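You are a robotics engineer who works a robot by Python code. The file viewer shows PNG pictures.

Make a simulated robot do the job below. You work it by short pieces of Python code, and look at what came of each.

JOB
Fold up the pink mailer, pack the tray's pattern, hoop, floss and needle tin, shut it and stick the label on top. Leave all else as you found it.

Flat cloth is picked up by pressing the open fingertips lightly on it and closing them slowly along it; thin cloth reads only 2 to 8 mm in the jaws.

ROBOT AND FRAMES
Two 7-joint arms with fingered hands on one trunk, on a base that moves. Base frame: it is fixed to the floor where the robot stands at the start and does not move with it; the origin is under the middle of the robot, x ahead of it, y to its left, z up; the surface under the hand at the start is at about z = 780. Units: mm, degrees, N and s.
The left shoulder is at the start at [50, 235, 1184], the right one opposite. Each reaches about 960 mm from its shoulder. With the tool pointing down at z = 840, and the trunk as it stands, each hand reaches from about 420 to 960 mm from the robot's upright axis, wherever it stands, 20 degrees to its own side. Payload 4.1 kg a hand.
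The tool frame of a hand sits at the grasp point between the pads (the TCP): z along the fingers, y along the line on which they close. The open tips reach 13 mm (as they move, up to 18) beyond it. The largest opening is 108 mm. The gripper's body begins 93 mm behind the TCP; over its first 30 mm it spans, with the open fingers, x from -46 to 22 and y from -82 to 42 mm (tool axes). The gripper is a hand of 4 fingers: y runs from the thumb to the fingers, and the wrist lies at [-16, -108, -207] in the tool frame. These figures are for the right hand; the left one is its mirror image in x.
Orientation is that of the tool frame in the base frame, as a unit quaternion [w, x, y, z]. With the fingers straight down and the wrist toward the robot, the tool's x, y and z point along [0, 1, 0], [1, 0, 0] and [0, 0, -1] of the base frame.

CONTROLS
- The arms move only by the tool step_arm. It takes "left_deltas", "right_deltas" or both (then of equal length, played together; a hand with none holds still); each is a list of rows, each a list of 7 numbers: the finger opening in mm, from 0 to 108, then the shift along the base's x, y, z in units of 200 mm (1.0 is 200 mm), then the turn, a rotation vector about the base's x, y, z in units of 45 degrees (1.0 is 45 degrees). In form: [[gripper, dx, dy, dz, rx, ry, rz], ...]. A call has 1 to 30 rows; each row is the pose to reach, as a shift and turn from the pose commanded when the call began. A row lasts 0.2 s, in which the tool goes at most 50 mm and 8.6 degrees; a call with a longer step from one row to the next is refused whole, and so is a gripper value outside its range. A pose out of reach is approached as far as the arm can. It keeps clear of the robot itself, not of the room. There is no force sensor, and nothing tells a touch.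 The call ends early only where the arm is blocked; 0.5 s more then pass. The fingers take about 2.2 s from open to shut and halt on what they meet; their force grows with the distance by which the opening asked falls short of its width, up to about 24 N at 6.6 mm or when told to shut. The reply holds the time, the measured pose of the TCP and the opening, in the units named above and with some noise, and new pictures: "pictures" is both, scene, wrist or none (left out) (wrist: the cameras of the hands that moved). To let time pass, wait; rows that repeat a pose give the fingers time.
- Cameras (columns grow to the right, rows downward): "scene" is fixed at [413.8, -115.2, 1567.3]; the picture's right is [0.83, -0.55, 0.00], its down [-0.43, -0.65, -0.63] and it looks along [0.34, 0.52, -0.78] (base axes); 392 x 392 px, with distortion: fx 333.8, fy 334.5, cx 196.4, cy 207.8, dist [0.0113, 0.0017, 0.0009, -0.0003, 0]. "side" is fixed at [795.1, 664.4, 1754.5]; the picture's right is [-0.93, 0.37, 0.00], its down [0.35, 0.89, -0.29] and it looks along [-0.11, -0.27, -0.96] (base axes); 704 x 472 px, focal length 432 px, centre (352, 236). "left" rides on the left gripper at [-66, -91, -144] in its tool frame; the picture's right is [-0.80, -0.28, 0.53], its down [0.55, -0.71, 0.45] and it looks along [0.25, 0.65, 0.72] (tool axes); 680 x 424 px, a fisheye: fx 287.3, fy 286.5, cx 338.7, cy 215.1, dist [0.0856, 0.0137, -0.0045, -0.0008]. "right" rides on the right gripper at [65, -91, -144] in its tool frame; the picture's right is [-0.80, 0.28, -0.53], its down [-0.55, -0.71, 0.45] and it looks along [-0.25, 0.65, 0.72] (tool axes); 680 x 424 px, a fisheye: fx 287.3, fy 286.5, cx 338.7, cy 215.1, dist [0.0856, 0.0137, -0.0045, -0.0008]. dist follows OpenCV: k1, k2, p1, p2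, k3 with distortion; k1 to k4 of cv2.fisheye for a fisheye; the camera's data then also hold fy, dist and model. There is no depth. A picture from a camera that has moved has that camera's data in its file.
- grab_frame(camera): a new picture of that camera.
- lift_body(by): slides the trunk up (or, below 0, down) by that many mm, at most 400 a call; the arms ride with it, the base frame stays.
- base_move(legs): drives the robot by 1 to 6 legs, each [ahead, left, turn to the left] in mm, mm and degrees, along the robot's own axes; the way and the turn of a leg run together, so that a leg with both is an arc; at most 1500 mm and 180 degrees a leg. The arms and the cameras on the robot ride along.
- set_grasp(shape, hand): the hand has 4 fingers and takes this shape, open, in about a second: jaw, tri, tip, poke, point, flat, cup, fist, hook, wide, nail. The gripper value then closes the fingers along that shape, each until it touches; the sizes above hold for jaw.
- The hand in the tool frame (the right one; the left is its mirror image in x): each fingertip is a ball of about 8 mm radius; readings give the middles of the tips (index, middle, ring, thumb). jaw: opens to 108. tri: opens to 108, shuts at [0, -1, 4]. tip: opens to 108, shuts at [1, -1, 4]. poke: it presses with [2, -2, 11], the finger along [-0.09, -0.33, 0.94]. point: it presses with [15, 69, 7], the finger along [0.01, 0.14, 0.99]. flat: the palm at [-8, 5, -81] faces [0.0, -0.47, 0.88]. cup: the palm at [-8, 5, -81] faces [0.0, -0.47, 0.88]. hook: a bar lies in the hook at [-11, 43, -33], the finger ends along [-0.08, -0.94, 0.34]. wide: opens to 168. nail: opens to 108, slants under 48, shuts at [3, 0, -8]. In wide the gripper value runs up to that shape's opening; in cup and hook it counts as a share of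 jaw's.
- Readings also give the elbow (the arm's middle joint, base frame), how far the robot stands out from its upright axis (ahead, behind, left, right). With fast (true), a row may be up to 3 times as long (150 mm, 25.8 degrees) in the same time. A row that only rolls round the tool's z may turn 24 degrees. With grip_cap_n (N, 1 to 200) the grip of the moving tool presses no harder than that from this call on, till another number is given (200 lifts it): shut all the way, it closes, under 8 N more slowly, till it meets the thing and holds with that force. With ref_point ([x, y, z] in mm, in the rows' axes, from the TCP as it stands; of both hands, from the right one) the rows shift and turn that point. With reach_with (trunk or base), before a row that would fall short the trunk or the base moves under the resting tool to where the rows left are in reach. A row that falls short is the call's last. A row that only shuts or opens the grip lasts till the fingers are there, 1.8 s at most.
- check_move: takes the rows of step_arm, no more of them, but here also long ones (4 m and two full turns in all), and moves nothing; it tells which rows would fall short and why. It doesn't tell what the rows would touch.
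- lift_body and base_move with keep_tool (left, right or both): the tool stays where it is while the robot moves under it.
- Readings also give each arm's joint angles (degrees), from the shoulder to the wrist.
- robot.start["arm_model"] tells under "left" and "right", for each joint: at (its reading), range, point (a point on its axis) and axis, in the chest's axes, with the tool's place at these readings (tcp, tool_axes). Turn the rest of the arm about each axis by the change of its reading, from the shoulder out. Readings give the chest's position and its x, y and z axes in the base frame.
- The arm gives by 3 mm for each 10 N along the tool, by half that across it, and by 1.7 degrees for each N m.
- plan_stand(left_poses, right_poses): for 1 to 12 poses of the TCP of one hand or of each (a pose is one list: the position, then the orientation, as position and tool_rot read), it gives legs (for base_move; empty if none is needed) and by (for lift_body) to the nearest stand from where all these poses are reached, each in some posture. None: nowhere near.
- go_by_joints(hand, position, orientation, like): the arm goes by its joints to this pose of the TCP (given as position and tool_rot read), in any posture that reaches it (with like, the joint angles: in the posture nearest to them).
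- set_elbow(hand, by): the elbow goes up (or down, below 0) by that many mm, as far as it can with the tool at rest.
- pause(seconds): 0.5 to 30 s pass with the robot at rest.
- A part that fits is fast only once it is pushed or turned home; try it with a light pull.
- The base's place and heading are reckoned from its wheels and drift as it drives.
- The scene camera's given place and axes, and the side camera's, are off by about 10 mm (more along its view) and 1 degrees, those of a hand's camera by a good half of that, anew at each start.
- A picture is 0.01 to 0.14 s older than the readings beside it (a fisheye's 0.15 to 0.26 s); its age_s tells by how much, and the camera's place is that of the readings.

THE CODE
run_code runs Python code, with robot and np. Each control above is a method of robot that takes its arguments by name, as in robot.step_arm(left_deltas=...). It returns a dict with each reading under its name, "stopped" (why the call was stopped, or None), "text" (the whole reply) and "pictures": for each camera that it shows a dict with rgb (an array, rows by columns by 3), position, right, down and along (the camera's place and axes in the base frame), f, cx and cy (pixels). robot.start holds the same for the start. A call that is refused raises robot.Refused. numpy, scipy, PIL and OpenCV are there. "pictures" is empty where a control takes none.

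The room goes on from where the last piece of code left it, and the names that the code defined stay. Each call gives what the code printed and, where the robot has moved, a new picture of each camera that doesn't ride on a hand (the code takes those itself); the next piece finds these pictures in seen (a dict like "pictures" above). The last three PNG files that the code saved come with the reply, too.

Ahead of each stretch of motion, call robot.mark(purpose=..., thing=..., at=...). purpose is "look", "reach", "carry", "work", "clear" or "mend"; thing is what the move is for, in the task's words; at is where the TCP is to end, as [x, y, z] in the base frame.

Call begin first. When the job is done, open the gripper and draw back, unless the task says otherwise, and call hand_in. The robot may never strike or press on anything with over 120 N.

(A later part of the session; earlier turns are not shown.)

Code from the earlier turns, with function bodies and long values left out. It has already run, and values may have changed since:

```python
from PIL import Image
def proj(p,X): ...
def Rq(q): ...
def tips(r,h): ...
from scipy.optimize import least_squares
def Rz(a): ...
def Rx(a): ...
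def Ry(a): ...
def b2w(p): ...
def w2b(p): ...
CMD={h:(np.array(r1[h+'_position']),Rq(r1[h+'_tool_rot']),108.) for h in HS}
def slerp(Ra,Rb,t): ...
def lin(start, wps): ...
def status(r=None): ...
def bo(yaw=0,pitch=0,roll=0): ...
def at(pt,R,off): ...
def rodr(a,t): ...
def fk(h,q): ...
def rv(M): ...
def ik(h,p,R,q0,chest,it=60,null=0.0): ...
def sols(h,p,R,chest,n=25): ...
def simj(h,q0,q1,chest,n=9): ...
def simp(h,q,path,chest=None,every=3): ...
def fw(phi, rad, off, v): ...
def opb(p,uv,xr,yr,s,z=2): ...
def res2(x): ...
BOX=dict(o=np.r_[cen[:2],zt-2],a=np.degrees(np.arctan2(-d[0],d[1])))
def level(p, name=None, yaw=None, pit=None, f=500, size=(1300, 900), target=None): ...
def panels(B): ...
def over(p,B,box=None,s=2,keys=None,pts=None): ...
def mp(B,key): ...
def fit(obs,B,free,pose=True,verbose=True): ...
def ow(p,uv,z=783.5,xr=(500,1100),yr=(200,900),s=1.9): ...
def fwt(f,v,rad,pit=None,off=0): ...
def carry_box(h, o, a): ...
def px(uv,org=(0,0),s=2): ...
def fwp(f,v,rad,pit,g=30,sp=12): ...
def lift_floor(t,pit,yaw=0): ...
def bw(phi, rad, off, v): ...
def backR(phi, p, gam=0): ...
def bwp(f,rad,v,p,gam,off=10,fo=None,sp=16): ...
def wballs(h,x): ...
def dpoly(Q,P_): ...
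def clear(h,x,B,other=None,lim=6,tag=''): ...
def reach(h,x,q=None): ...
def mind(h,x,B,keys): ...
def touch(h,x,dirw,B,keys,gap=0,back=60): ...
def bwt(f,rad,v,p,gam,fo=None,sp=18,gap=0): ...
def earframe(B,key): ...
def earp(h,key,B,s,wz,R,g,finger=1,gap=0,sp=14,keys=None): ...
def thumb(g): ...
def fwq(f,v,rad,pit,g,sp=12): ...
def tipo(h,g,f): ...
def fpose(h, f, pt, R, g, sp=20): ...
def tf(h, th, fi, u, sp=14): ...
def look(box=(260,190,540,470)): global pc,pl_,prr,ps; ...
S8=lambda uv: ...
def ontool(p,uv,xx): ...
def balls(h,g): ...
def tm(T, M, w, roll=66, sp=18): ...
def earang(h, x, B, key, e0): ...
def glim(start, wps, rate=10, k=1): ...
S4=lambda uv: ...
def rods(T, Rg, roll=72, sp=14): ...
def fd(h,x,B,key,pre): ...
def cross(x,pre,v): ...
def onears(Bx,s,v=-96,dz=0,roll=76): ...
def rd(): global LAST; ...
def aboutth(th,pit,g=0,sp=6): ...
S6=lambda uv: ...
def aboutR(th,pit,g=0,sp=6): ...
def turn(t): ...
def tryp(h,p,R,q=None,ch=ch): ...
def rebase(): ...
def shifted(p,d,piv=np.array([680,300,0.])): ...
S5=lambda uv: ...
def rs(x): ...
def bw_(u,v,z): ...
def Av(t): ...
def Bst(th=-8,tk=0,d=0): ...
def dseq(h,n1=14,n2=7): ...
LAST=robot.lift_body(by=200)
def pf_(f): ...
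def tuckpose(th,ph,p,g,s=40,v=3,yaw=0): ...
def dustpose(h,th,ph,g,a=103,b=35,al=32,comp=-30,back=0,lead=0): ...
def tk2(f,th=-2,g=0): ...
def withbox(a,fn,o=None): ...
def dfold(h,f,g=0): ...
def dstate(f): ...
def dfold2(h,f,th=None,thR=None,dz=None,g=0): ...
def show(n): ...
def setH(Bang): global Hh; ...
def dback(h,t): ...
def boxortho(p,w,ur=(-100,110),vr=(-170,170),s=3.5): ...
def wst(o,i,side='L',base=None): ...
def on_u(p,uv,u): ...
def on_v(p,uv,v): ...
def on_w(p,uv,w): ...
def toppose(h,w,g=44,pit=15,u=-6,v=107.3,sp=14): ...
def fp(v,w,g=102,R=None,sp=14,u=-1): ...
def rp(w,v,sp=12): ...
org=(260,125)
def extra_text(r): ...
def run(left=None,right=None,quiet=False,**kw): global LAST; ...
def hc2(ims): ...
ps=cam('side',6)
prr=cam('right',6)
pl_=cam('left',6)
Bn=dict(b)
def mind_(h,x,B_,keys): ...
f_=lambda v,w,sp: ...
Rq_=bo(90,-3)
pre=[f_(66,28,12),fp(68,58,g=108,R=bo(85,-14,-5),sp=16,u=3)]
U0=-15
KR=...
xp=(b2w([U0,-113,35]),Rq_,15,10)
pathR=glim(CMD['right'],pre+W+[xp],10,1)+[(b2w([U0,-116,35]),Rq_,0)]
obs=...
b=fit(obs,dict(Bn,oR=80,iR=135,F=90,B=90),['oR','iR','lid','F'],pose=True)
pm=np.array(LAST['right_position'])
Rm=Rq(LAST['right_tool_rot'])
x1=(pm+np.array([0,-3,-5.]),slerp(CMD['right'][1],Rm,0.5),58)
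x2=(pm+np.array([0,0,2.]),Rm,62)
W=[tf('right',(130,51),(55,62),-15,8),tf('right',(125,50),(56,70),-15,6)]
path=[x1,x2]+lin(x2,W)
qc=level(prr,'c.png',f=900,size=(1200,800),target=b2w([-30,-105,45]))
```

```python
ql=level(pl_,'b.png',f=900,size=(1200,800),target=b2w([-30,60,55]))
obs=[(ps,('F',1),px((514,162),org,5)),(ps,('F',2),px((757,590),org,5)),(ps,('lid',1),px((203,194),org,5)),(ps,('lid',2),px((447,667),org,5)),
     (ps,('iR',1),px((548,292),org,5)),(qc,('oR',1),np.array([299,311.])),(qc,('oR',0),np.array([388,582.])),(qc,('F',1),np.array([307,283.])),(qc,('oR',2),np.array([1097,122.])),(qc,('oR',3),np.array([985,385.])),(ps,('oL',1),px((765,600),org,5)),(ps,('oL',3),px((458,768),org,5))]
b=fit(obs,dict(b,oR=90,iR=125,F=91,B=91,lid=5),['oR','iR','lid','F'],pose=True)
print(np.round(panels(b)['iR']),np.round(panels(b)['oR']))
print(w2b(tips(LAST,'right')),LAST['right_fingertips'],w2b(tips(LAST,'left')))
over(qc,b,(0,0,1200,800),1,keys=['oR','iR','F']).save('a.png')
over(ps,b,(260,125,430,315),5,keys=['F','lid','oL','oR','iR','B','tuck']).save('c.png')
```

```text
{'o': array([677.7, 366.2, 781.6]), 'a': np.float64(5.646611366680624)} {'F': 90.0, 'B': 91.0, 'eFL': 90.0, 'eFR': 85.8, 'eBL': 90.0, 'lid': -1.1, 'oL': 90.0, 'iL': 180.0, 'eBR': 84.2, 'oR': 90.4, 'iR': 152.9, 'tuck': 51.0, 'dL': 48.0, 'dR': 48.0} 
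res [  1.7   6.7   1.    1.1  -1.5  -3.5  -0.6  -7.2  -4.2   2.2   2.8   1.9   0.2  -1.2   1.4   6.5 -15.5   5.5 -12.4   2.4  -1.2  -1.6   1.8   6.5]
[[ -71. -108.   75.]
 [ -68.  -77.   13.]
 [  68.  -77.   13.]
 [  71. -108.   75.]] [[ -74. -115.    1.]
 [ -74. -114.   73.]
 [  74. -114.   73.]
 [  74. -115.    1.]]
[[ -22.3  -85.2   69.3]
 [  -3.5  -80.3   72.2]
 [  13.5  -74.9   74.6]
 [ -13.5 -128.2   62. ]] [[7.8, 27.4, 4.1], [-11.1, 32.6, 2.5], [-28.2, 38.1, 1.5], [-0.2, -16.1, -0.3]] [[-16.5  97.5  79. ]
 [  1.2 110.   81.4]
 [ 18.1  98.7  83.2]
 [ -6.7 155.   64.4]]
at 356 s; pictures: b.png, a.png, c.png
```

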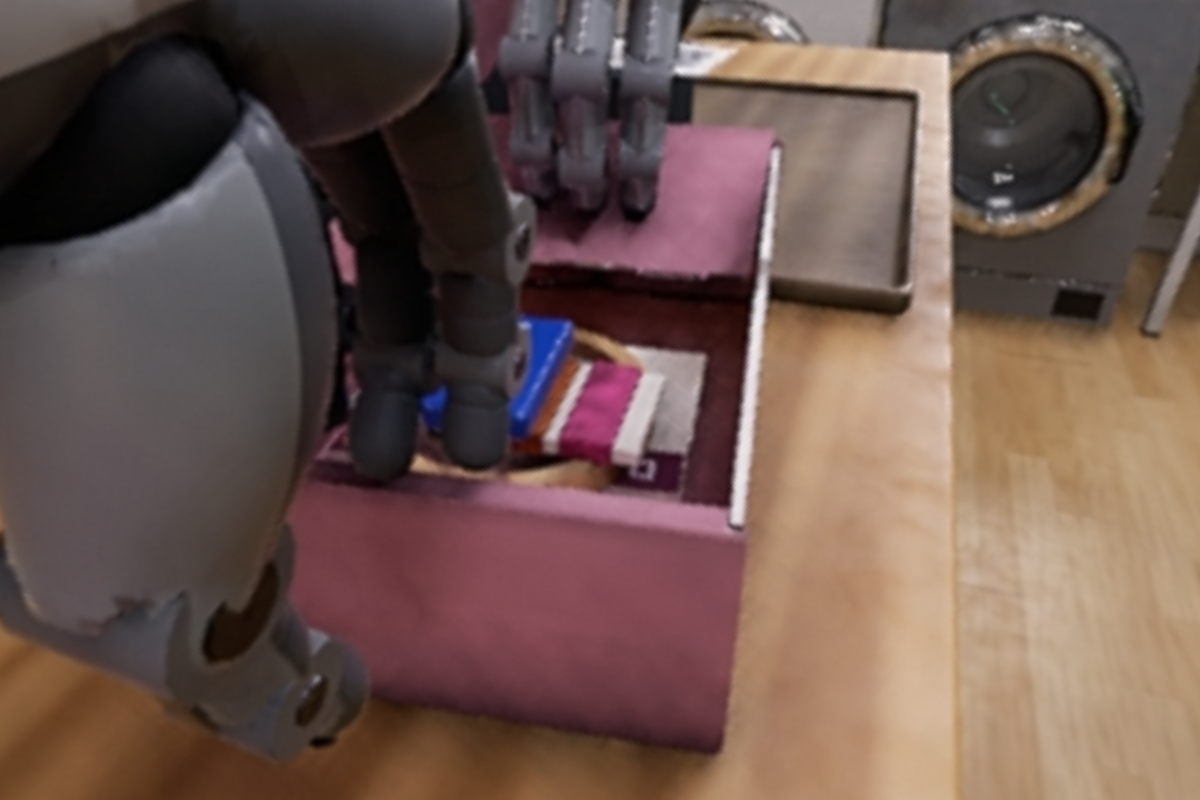

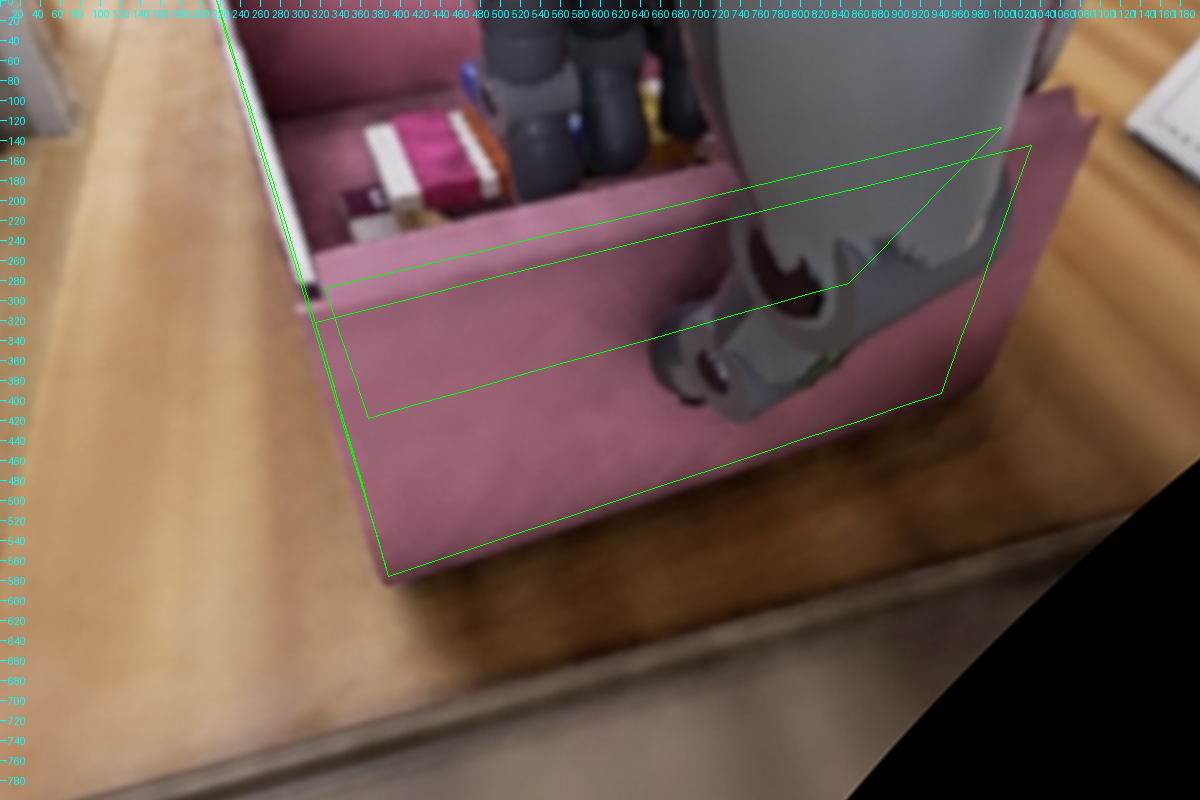

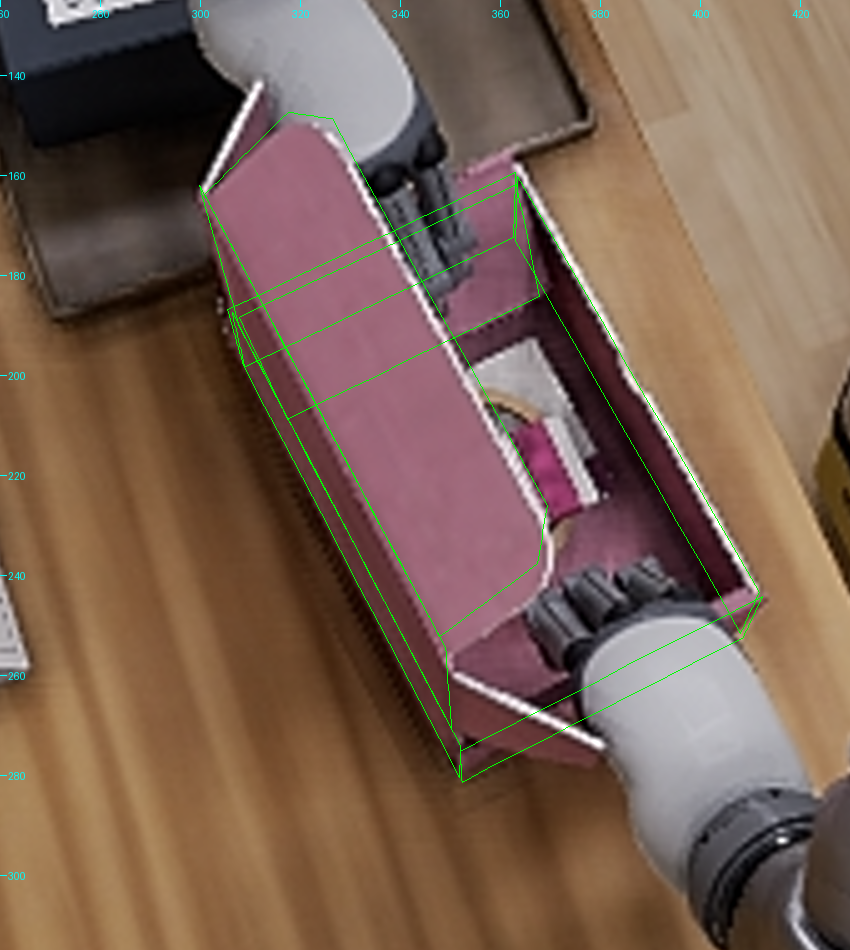

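```python
r=robot.grab_frame(camera='right')
print(r['text'])
def fit6(obs,B_,free,verbose=True):
    B_=dict(B_)
    def T(x): return np.r_[x[:2],781.6+x[3]],Rz(x[2])@Rx(x[4])@Ry(x[5])
    def rs(x):
        b=dict(B_);b.update(zip(free,x[6:]));o,R=T(x)
        r=[(proj(p,o+R@mp(b,k))-uv)*np.linalg.norm(o+R@mp(b,k)-p['position'])/p['f'] for p,k,uv in obs]
        return np.r_[np.concatenate(r),0.05*x[3:6]]
    s=least_squares(rs,np.r_[BOX['o'][:2],BOX['a'],0,0,0,[B_.get(k,0) for k in free]],loss='soft_l1',f_scale=2)
    if verbose: print('x y yaw dz roll pitch',np.round(s.x[:6],1),dict(zip(free,np.round(s.x[6:],1))),'\nres',np.round(rs(s.x)[:-3],1))
    return s.x
obs2=obs+[(ql,('oL',1),np.array([745,535.])),(ql,('oL',0),np.array([718,751.])),(ql,('F',2),np.array([737,524.])),(ql,('F',1),np.array([777,148.])),(ql,('iR',1),np.array([752,277.])),(ql,('iR',0),np.array([774,131.]))]
x6=fit6(obs2,b,['oR','iR','lid','F'])
```

```text
taken
x y yaw dz roll pitch [678.3 359.1   5.9   3.8  -3.4   0.2] {'oR': np.float64(83.3), 'iR': np.float64(128.7), 'lid': np.float64(-1.7), 'F': np.float64(90.5)} 
res [-0.6 -0.1 -1.2 -1.  -2.4 -1.7  0.5 -0.9  2.8 -0.8  2.9  0.4  0.5 -1.8  0.6 -0.8 -0.8  0.4 -4.1 -1.1 -2.9 -3.9 -0.9  0.7 -0.6  1.9  0.3  1.7  0.5  3.2  1.2
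 -1.9 -0.3  0.8  0.6 -0.9]
at 356 s; pictures: none, as the robot has not moved
```

```python
BOX['o']=np.array([678.3,358.5,781.6]);BOX['a']=5.9
LAST=robot.pause(seconds=0.5);status();extra_text(LAST)
print(LAST['right_fingertips'],w2b(tips(LAST,'right')),w2b(tips(LAST,'left')),CMD['right'][2],w2b(CMD['right'][0]))
look()
qc=level(prr,'c.png',f=900,size=(1200,800),target=b2w([-30,-105,45]))
ql=level(pl_,'b.png',f=1800,size=(1200,800),target=b2w([-30,-90,55]))
```

```text
left pos [655.5 494.7 856.1] box [ -8.7 137.8  74.5] err [-2.7 -0.   5.7] rot [-0.3 -0.5 -0.1] gap 44.2 q [61, 59, -79, 96, 130, -34, -68]
right pos [674.5 256.1 847.5] box [ -14.3 -101.5   65.9] err [-1.3 -1.1  2.9] rot [-0.7 -0.1 -0.3] gap 42.8 q [49, 40, -52, 84, 107, -60, -64]
[[8.0, 29.8, 3.4], [-10.7, 31.1, 3.9], [-28.0, 28.9, 0.0], [-1.7, -26.2, 3.3]] [[ -22.8  -72.    70.5]
 [  -4.2  -70.3   70.4]
 [  13.2  -73.1   73.6]
 [ -12.2 -125.8   55.7]] [[-16.6 108.   78.4]
 [  1.  114.9  79.7]
 [ 18.  109.1  82.6]
 [ -6.6 165.5  63.8]] 56.73113816135921 [ -12.9 -100.6   63. ]
at 356 s; pictures: scene, side, c.png, b.png
```

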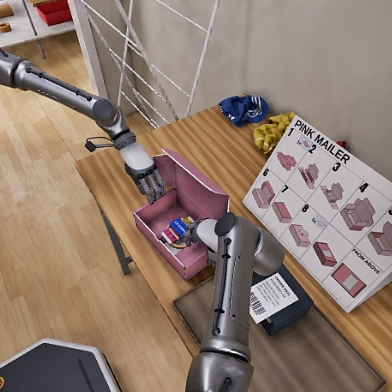

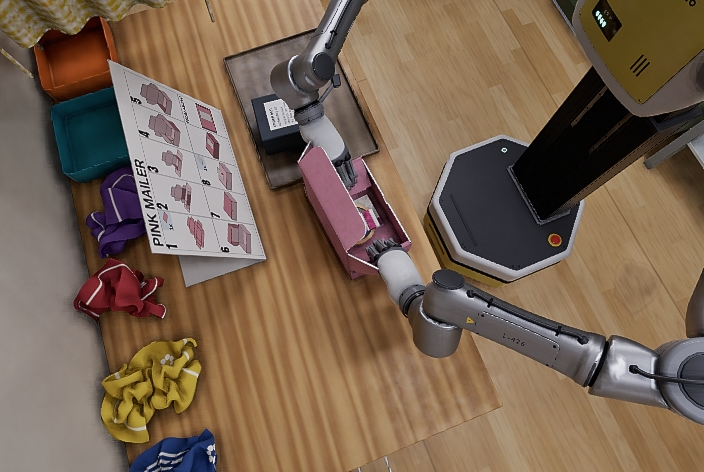

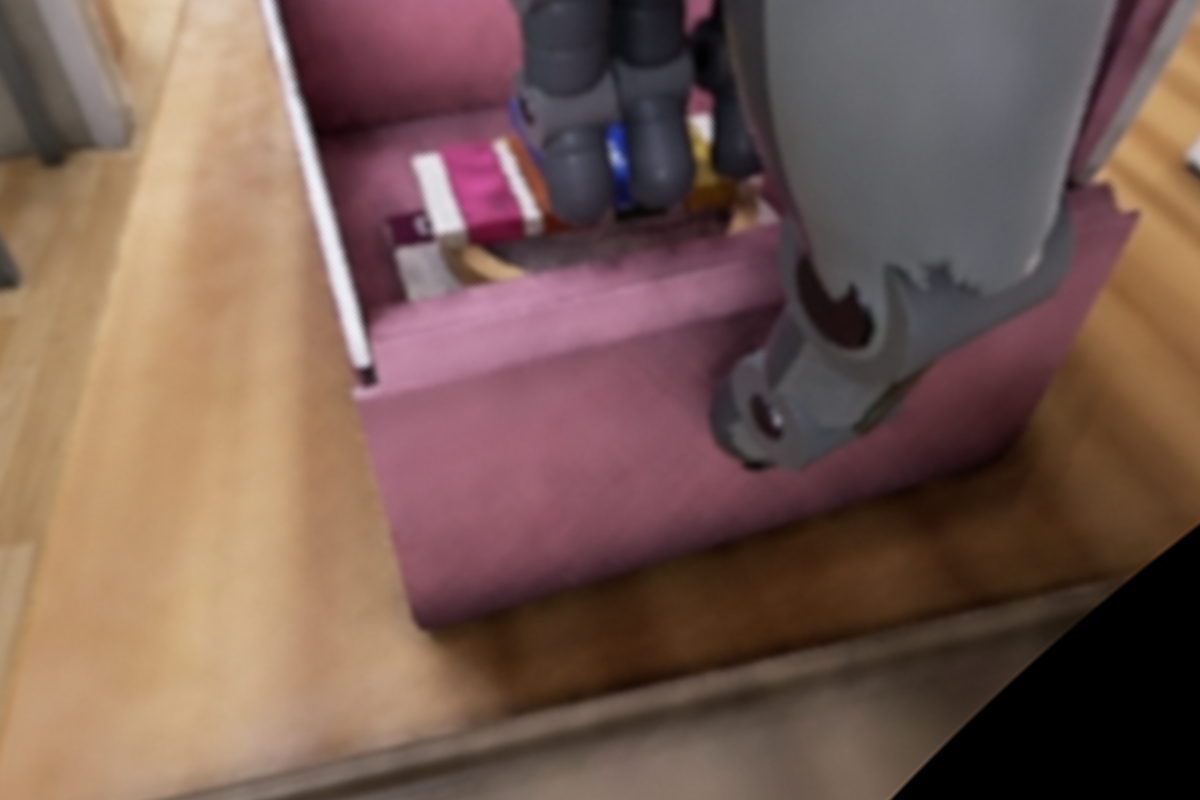

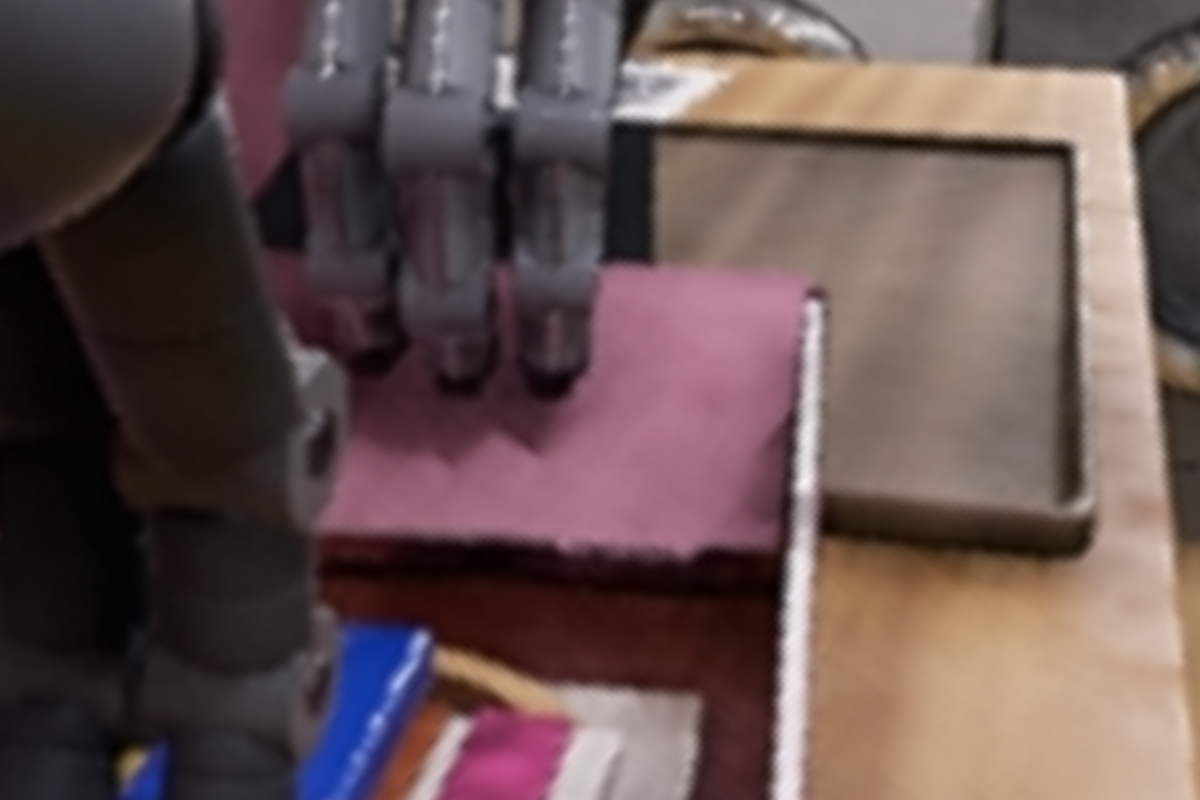

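```python
qs=over(ps,b,(260,125,430,315),5,keys=['zz']);qs.save('a.png')
ql2=level(pl_,'b.png',f=900,size=(1200,800),target=b2w([-30,60,55]))
```

```text
at 356 s; pictures: a.png, b.png
```

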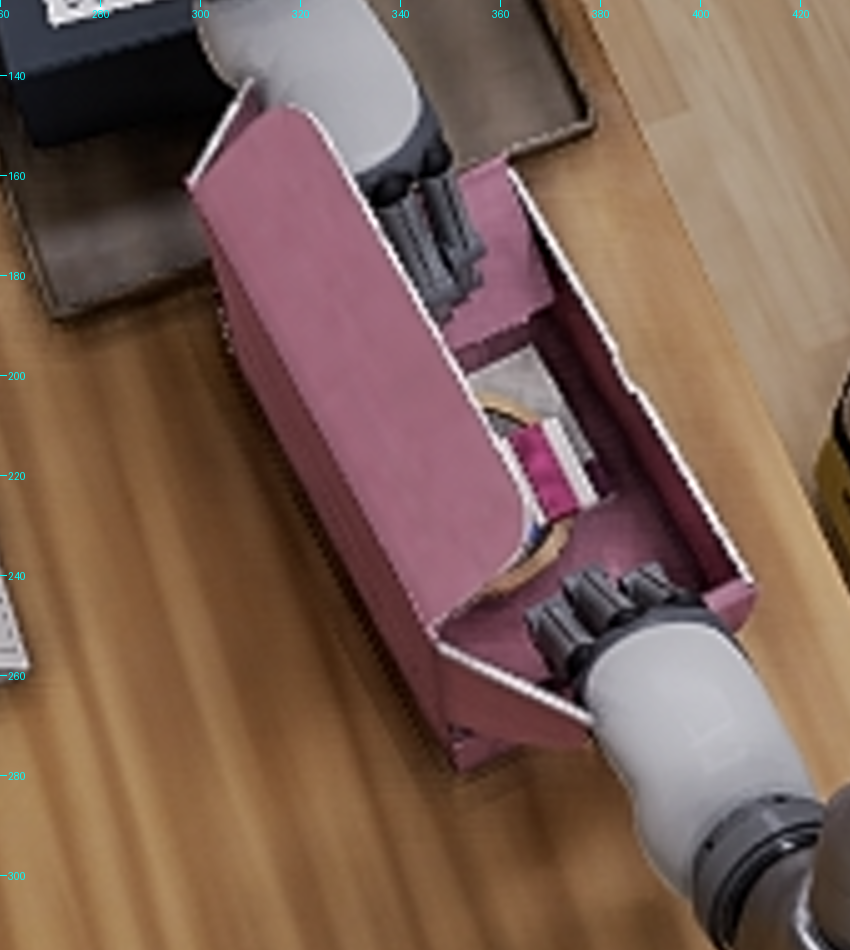

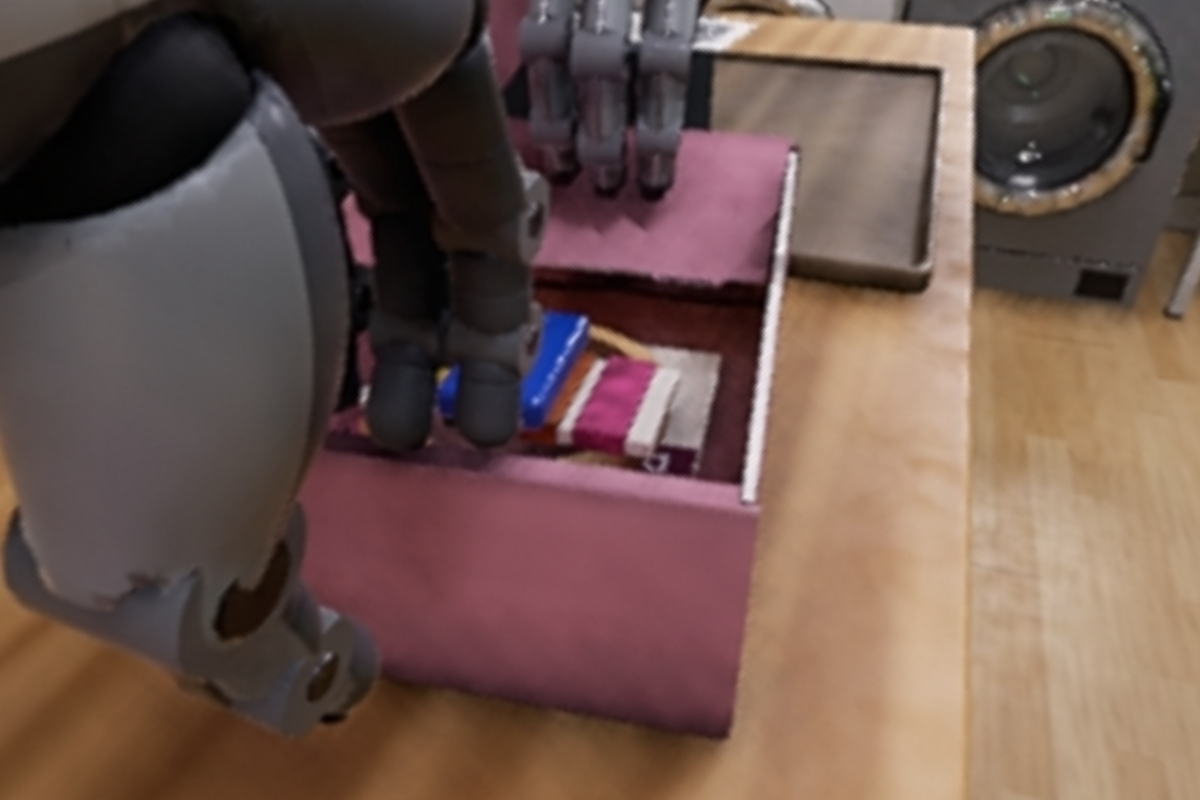

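```python
A_=np.array
obs=[(ps,('F',1),px((511,169),org,5)),(ps,('F',2),px((750,581),org,5)),(ps,('lid',1),px((189,183),org,5)),(ps,('lid',2),px((434,634),org,5)),
     (ps,('iR',1),px((555,298),org,5)),(qc,('oR',1),A_([357,397.])),(qc,('oR',0),A_([422,628.])),(qc,('F',1),A_([364,367.])),(qc,('oR',2),A_([1138,216.])),(qc,('oR',3),A_([1008,455.])),(ps,('oL',1),px((756,590),org,5)),(ps,('oL',3),px((459,770),org,5)),
     (ql2,('oL',1),A_([758,510.])),(ql2,('oL',0),A_([728,737.])),(ql2,('F',2),A_([749,500.])),(ql2,('F',1),A_([793,153.])),(ql2,('iR',1),A_([765,284.])),(ql2,('iR',0),A_([787,139.]))]
x6=fit6(obs,b,['oR','iR','lid','F'])
```

```text
x y yaw dz roll pitch [678.1 359.5   5.9  -1.2  -0.5  -0. ] {'oR': np.float64(85.0), 'iR': np.float64(126.8), 'lid': np.float64(-2.0), 'F': np.float64(90.8)} 
res [-1.  -1.2  0.4  0.2 -0.3 -1.6  0.5  2.2 -0.3 -0.1  0.7  0.8 -0.5 -0.3 -0.6  0.3 -1.7  0.2 -2.9 -1.6 -0.1 -2.5 -0.9  0.  -0.9  0.  -0.5 -1.3 -0.1  1.3 -0.6
 -0.3 -0.9 -0.3  0.6  0.2]
at 356 s; pictures: none, as the robot has not moved
```

```python
BOX['o']=np.array([678.1,359.5,781.6]);BOX['a']=5.9
B=dict(b,oR=90,iR=180,F=90.5,B=91,lid=-2)
U0=-15
KR=[((122.5,52),(70,60)),((121,46),(74,48)),((120.5,40),(82,39))]
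W=[tf('right',a_,b_,U0,5) for a_,b_ in KR];print([round(w[2]) for w in W])
s0=(CMD['right'][0],CMD['right'][1],43)
path=glim(s0,W,5,1)
print(len(path))
robot.mark(purpose='work',thing="mailer's right side wall: fold the inner wall in",at=path[-1][0].tolist())
run(right=path)
print(w2b(tips(LAST,'right')),w2b(tips(LAST,'left')))
look()
qc=level(prr,'c.png',f=900,size=(1200,800),target=b2w([-30,-105,45]))
ql=level(pl_,'b.png',f=1800,size=(1200,800),target=b2w([-30,-90,45]))
over(ps,B,(260,125,430,315),5,keys=['F','lid','oL','oR']).save('a.png')
```

```text
[37, 31, 22]
6
left pos [653.6 495.8 846.7] box [-10.4 138.1  65.1] err [-4.6  1.1 -3.7] rot [ 0.4  0.3 -0. ] gap 46.0 q [61, 58, -80, 96, 129, -34, -68]
right pos [671.7 258.2 830. ] box [ -16.8 -100.1   48.4] err [-1.8  0.4  5.9] rot [-0.3 -0.3 -0.3] gap 20.1 q [55, 39, -64, 91, 91, -58, -45]
[[ -24.6  -88.1   45.6]
 [  -6.5  -87.9   46.5]
 [  10.4  -85.3   46.6]
 [ -17.3 -108.5   49.5]] [[-18.3 108.2  68.7]
 [ -0.7 106.1  68.3]
 [ 16.5 109.2  72.5]
 [ -7.4 166.1  54.3]]
at 358 s; pictures: scene, side, c.png, b.png, a.png
```

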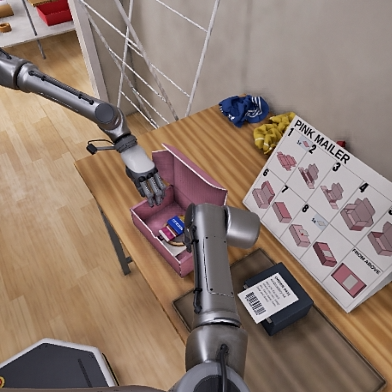

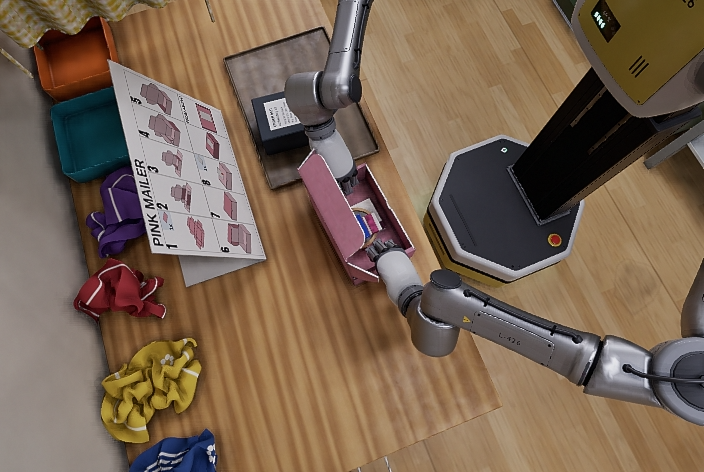

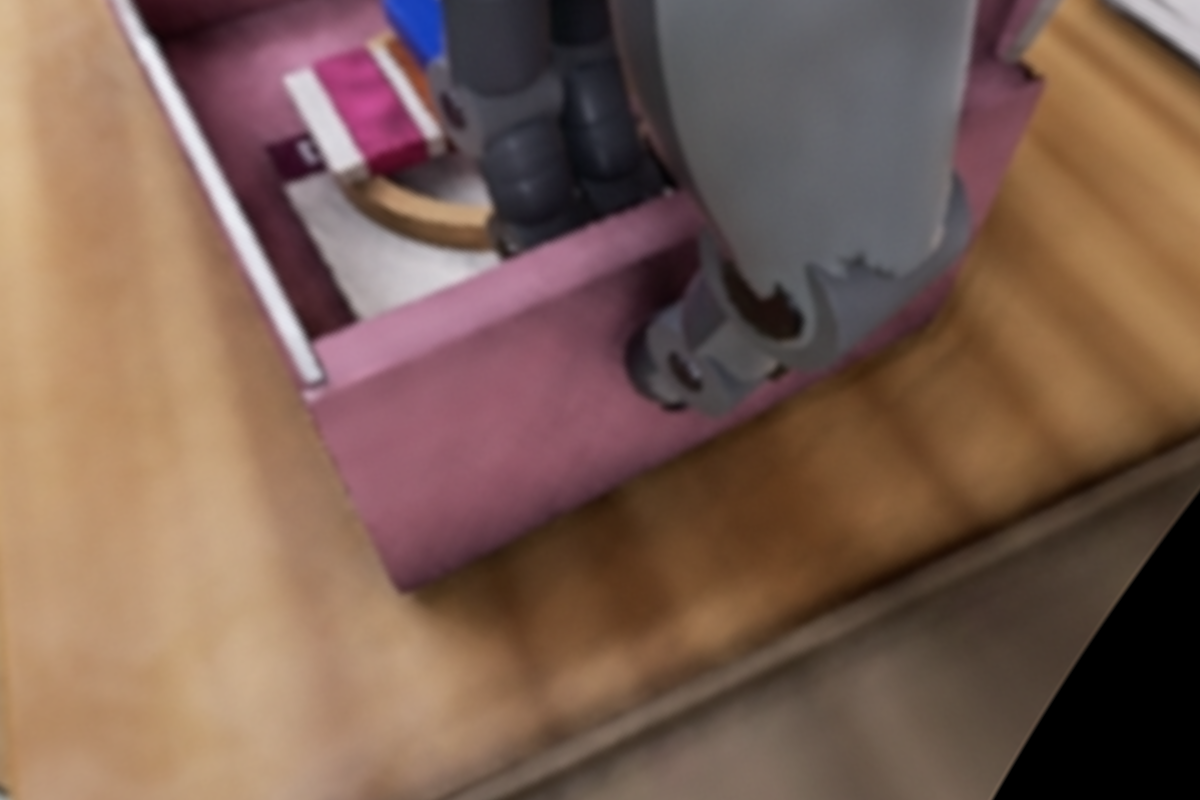

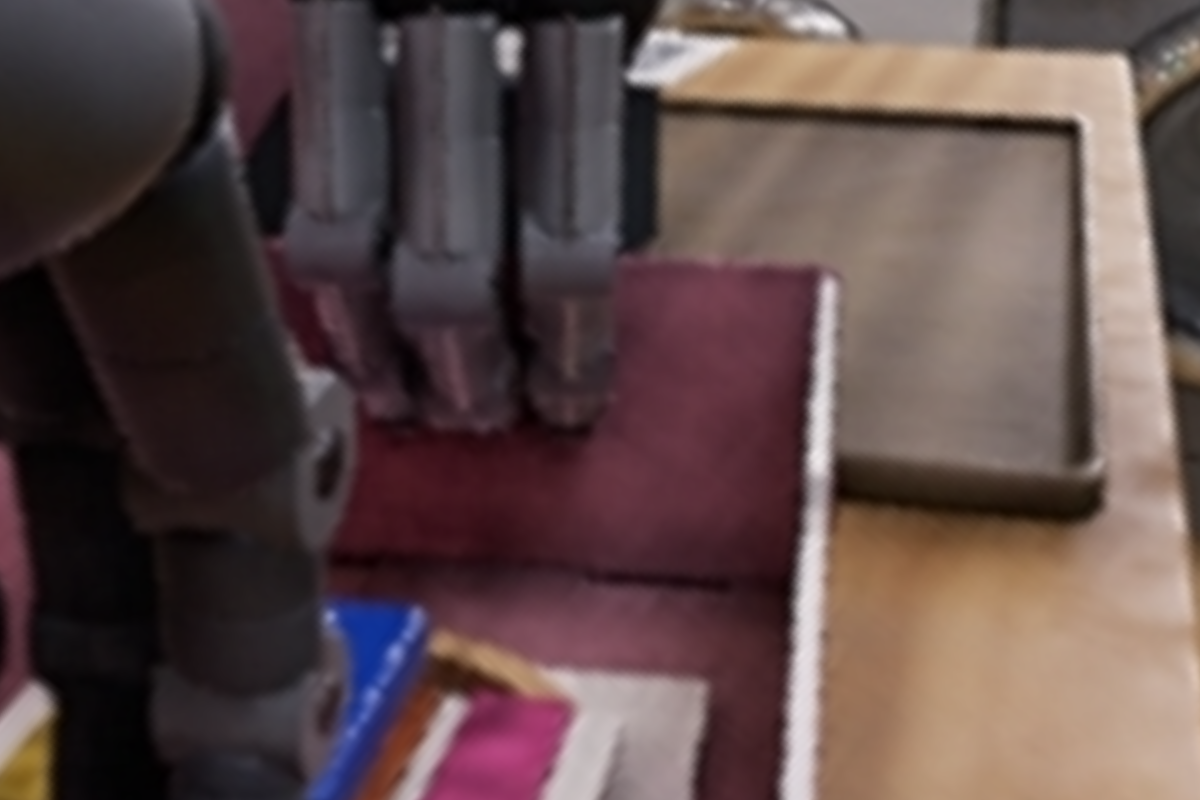

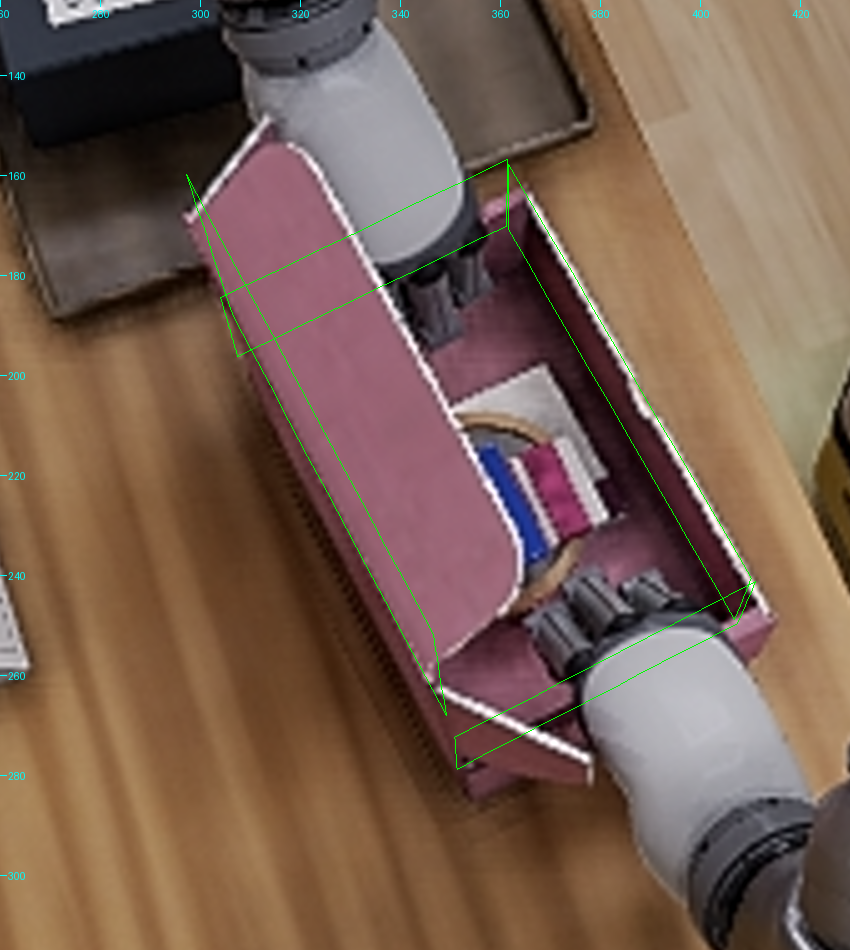

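```python
pRb=prr;pRbl=pl_
pm=np.array(LAST['right_position']);pc0=CMD['right'][0];Rc_=CMD['right'][1]
base_=np.array([pc0[0],pm[1],pm[2]])
path=lin(CMD['right'],[(base_+[0,-1,-16],Rq_,20,4)])+[(base_+[0,-1.5,-17],Rq_,0)]+lin((base_+[0,-1.5,-17],Rq_,0),[(base_+[0,-4,-25],Rq_,0,3)])
robot.mark(purpose='work',thing="mailer's right side wall: press the inner wall out and down",at=path[-1][0].tolist())
run(right=path)
print(w2b(tips(LAST,'right')),w2b(tips(LAST,'left')))
look()
ims=[Image.fromarray(level(p,None,f=2600,size=(650,800),target=b2w([-45,-93,38]))['rgb']) for p in (pRbl,pl_)]
hc2(ims).save('b.png')
ims=[Image.fromarray(level(p,None,f=2000,size=(650,800),target=b2w([-60,-98,50]))['rgb']) for p in (pRb,prr)]
hc2(ims).save('c.png')
over(ps,B,(260,125,430,315),5,keys=['zz']).save('a.png')
```

```text
left pos [653.1 496.2 846.8] box [-10.8 138.5  65.2] err [-5.1  1.5 -3.6] rot [0.6 0.5 0.1] gap 46.2 q [61, 58, -80, 95, 129, -34, -68]
right pos [672.3 255.2 815. ] box [ -16.5 -103.2   33.4] err [-1.2  1.  10. ] rot [-0.7 -0.1 -0.1] gap 14.0 q [55, 38, -65, 89, 89, -58, -45]
[[ -23.9  -92.1   29.4]
 [  -6.1  -91.4   29.5]
 [  11.   -90.9   33.5]
 [ -16.8 -111.4   32.5]] [[-18.7 108.7  68.7]
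 [ -1.  108.1  68.5]
 [ 16.1 109.7  72.4]
 [ -7.9 166.6  54.5]]
at 360 s; pictures: scene, side, b.png, c.png, a.png
```

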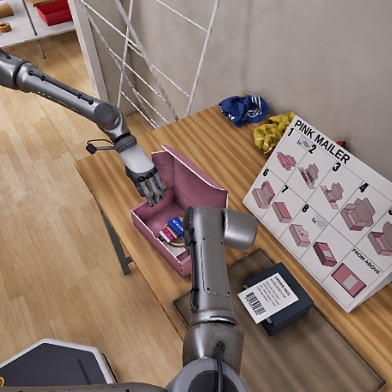

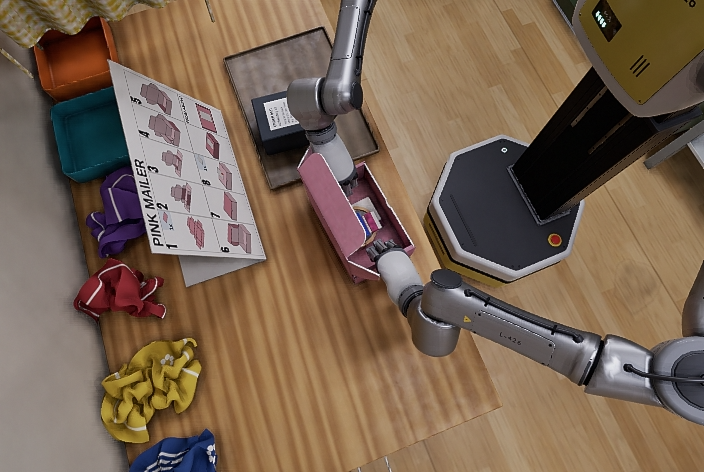

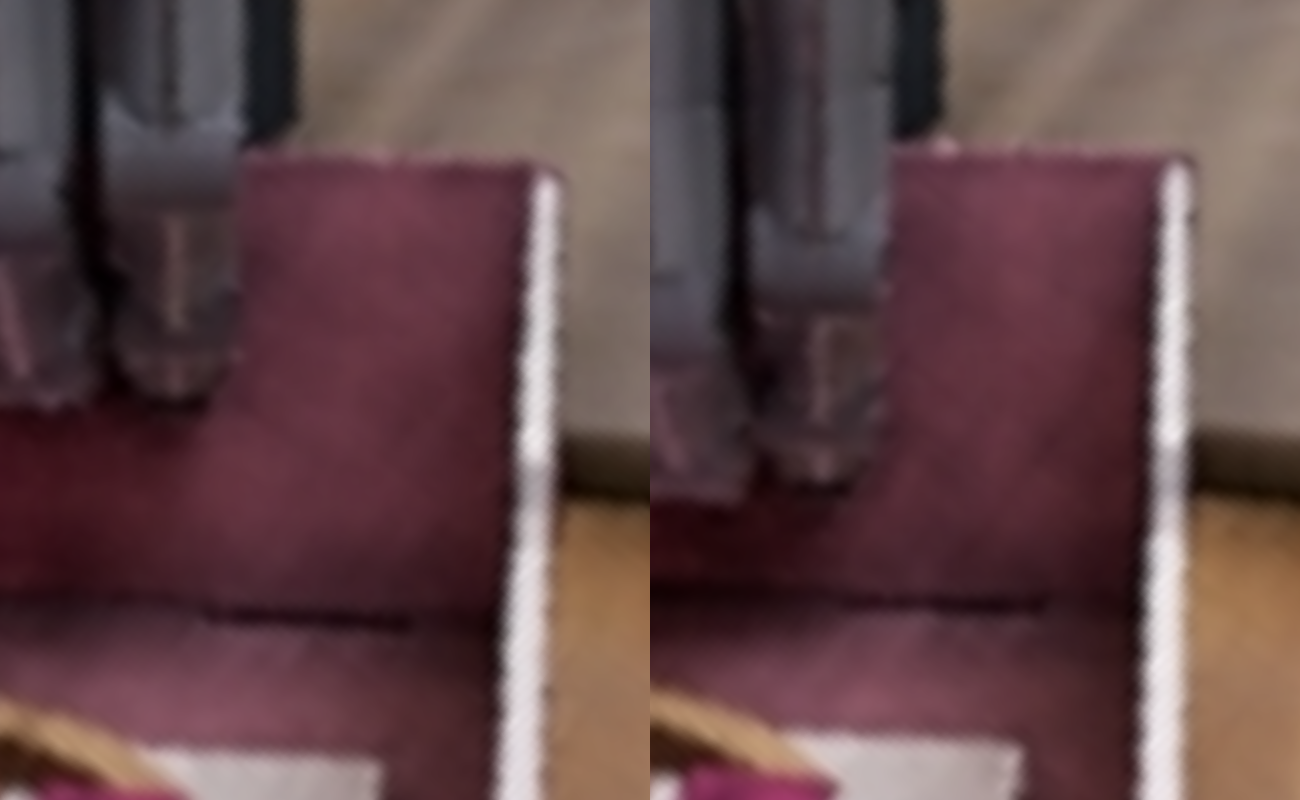

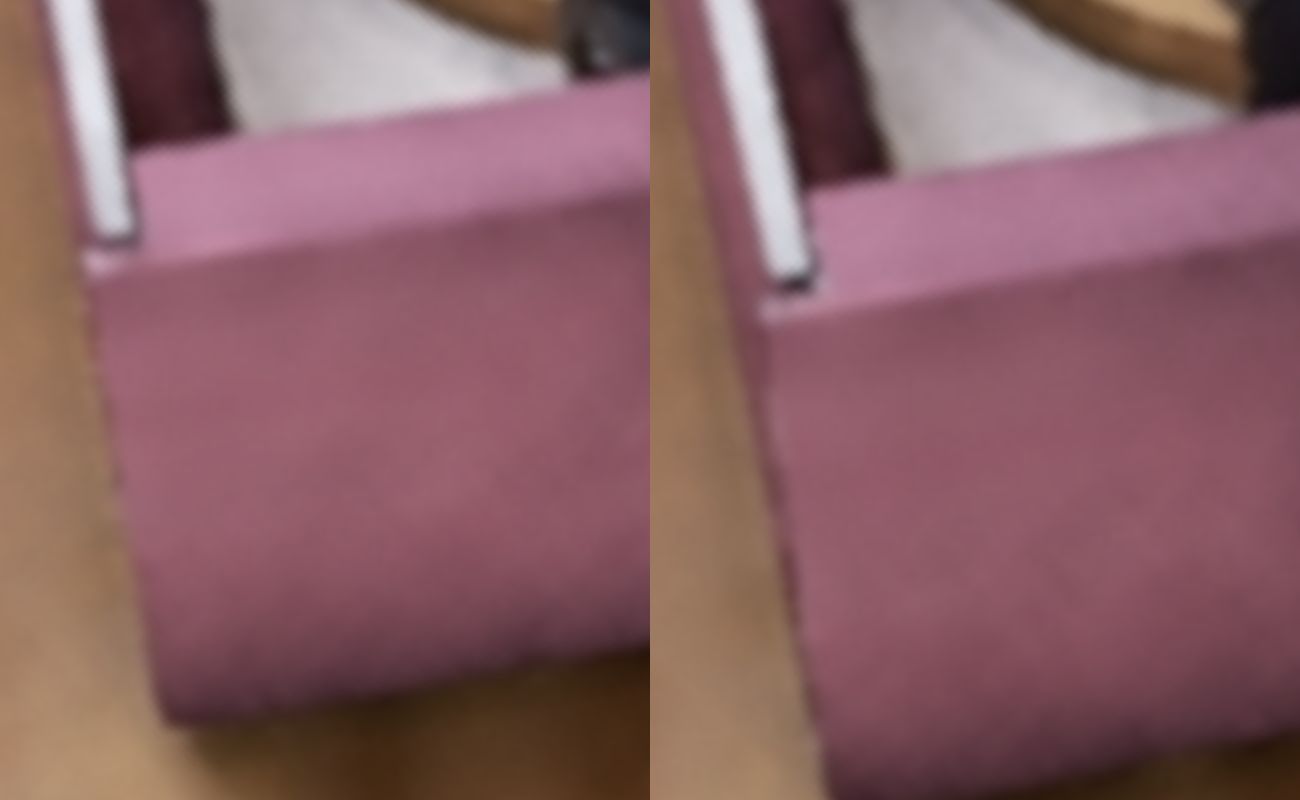

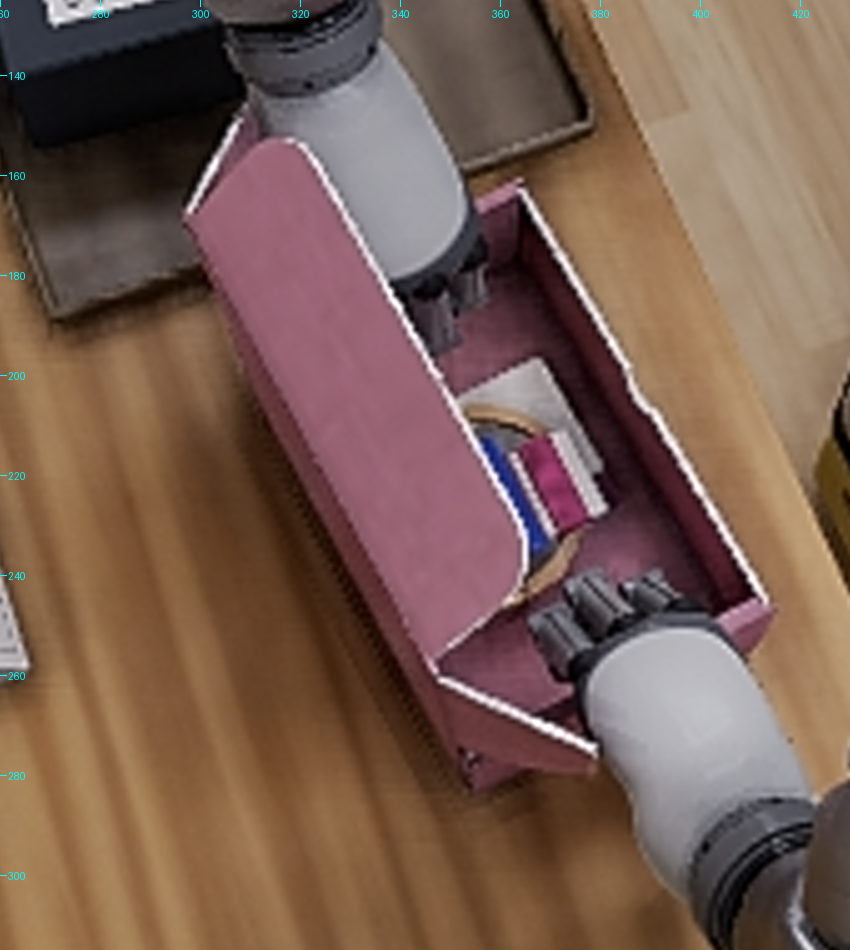

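```python
pRb=prr;pRbl=pl_
pm=np.array(LAST['right_position'])
path=[(pm+[0,-1,-8],Rq_,24),(pm+[0,-0.5,-6],Rq_,36),(pm+[0,0,-3],Rq_,36),(pm+[0,1,0],Rq_,36),(pm+[0,2,4],Rq_,36)]
robot.mark(purpose='clear',thing="mailer's right side wall: open the pinch to try the tabs",at=path[-1][0].tolist())
run(right=path)
print(w2b(tips(LAST,'right')),w2b(tips(LAST,'left')))
look()
ims=[Image.fromarray(level(p,None,f=2600,size=(650,800),target=b2w([-45,-93,38]))['rgb']) for p in (pRbl,pl_)]
hc2(ims).save('b.png')
ims=[Image.fromarray(level(p,None,f=2000,size=(650,800),target=b2w([-60,-98,50]))['rgb']) for p in (pRb,prr)]
hc2(ims).save('c.png')
over(ps,B,(260,125,430,315),5,keys=['zz']).save('a.png')
```

```text
left pos [654.  495.7 846.5] box [-10.  138.   64.9] err [-4.2  1.  -3.9] rot [ 0.5  0.6 -0.1] gap 46.2 q [61, 58, -80, 96, 129, -34, -67]
right pos [671.  255.7 820.4] box [ -17.7 -102.5   38.8] err [-1.3 -1.5  1.4] rot [-1.  -0.1 -0.4] gap 36.0 q [56, 39, -65, 90, 89, -58, -44]
[[ -25.3  -77.5   33.2]
 [  -7.8  -78.2   32.8]
 [   9.9  -76.7   36.9]
 [ -16.1 -128.6   37.8]] [[-17.9 108.1  68.4]
 [ -0.2 107.5  68.2]
 [ 16.9 109.1  72.1]
 [ -7.  166.   54.1]]
at 362 s; pictures: scene, side, b.png, c.png, a.png
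```

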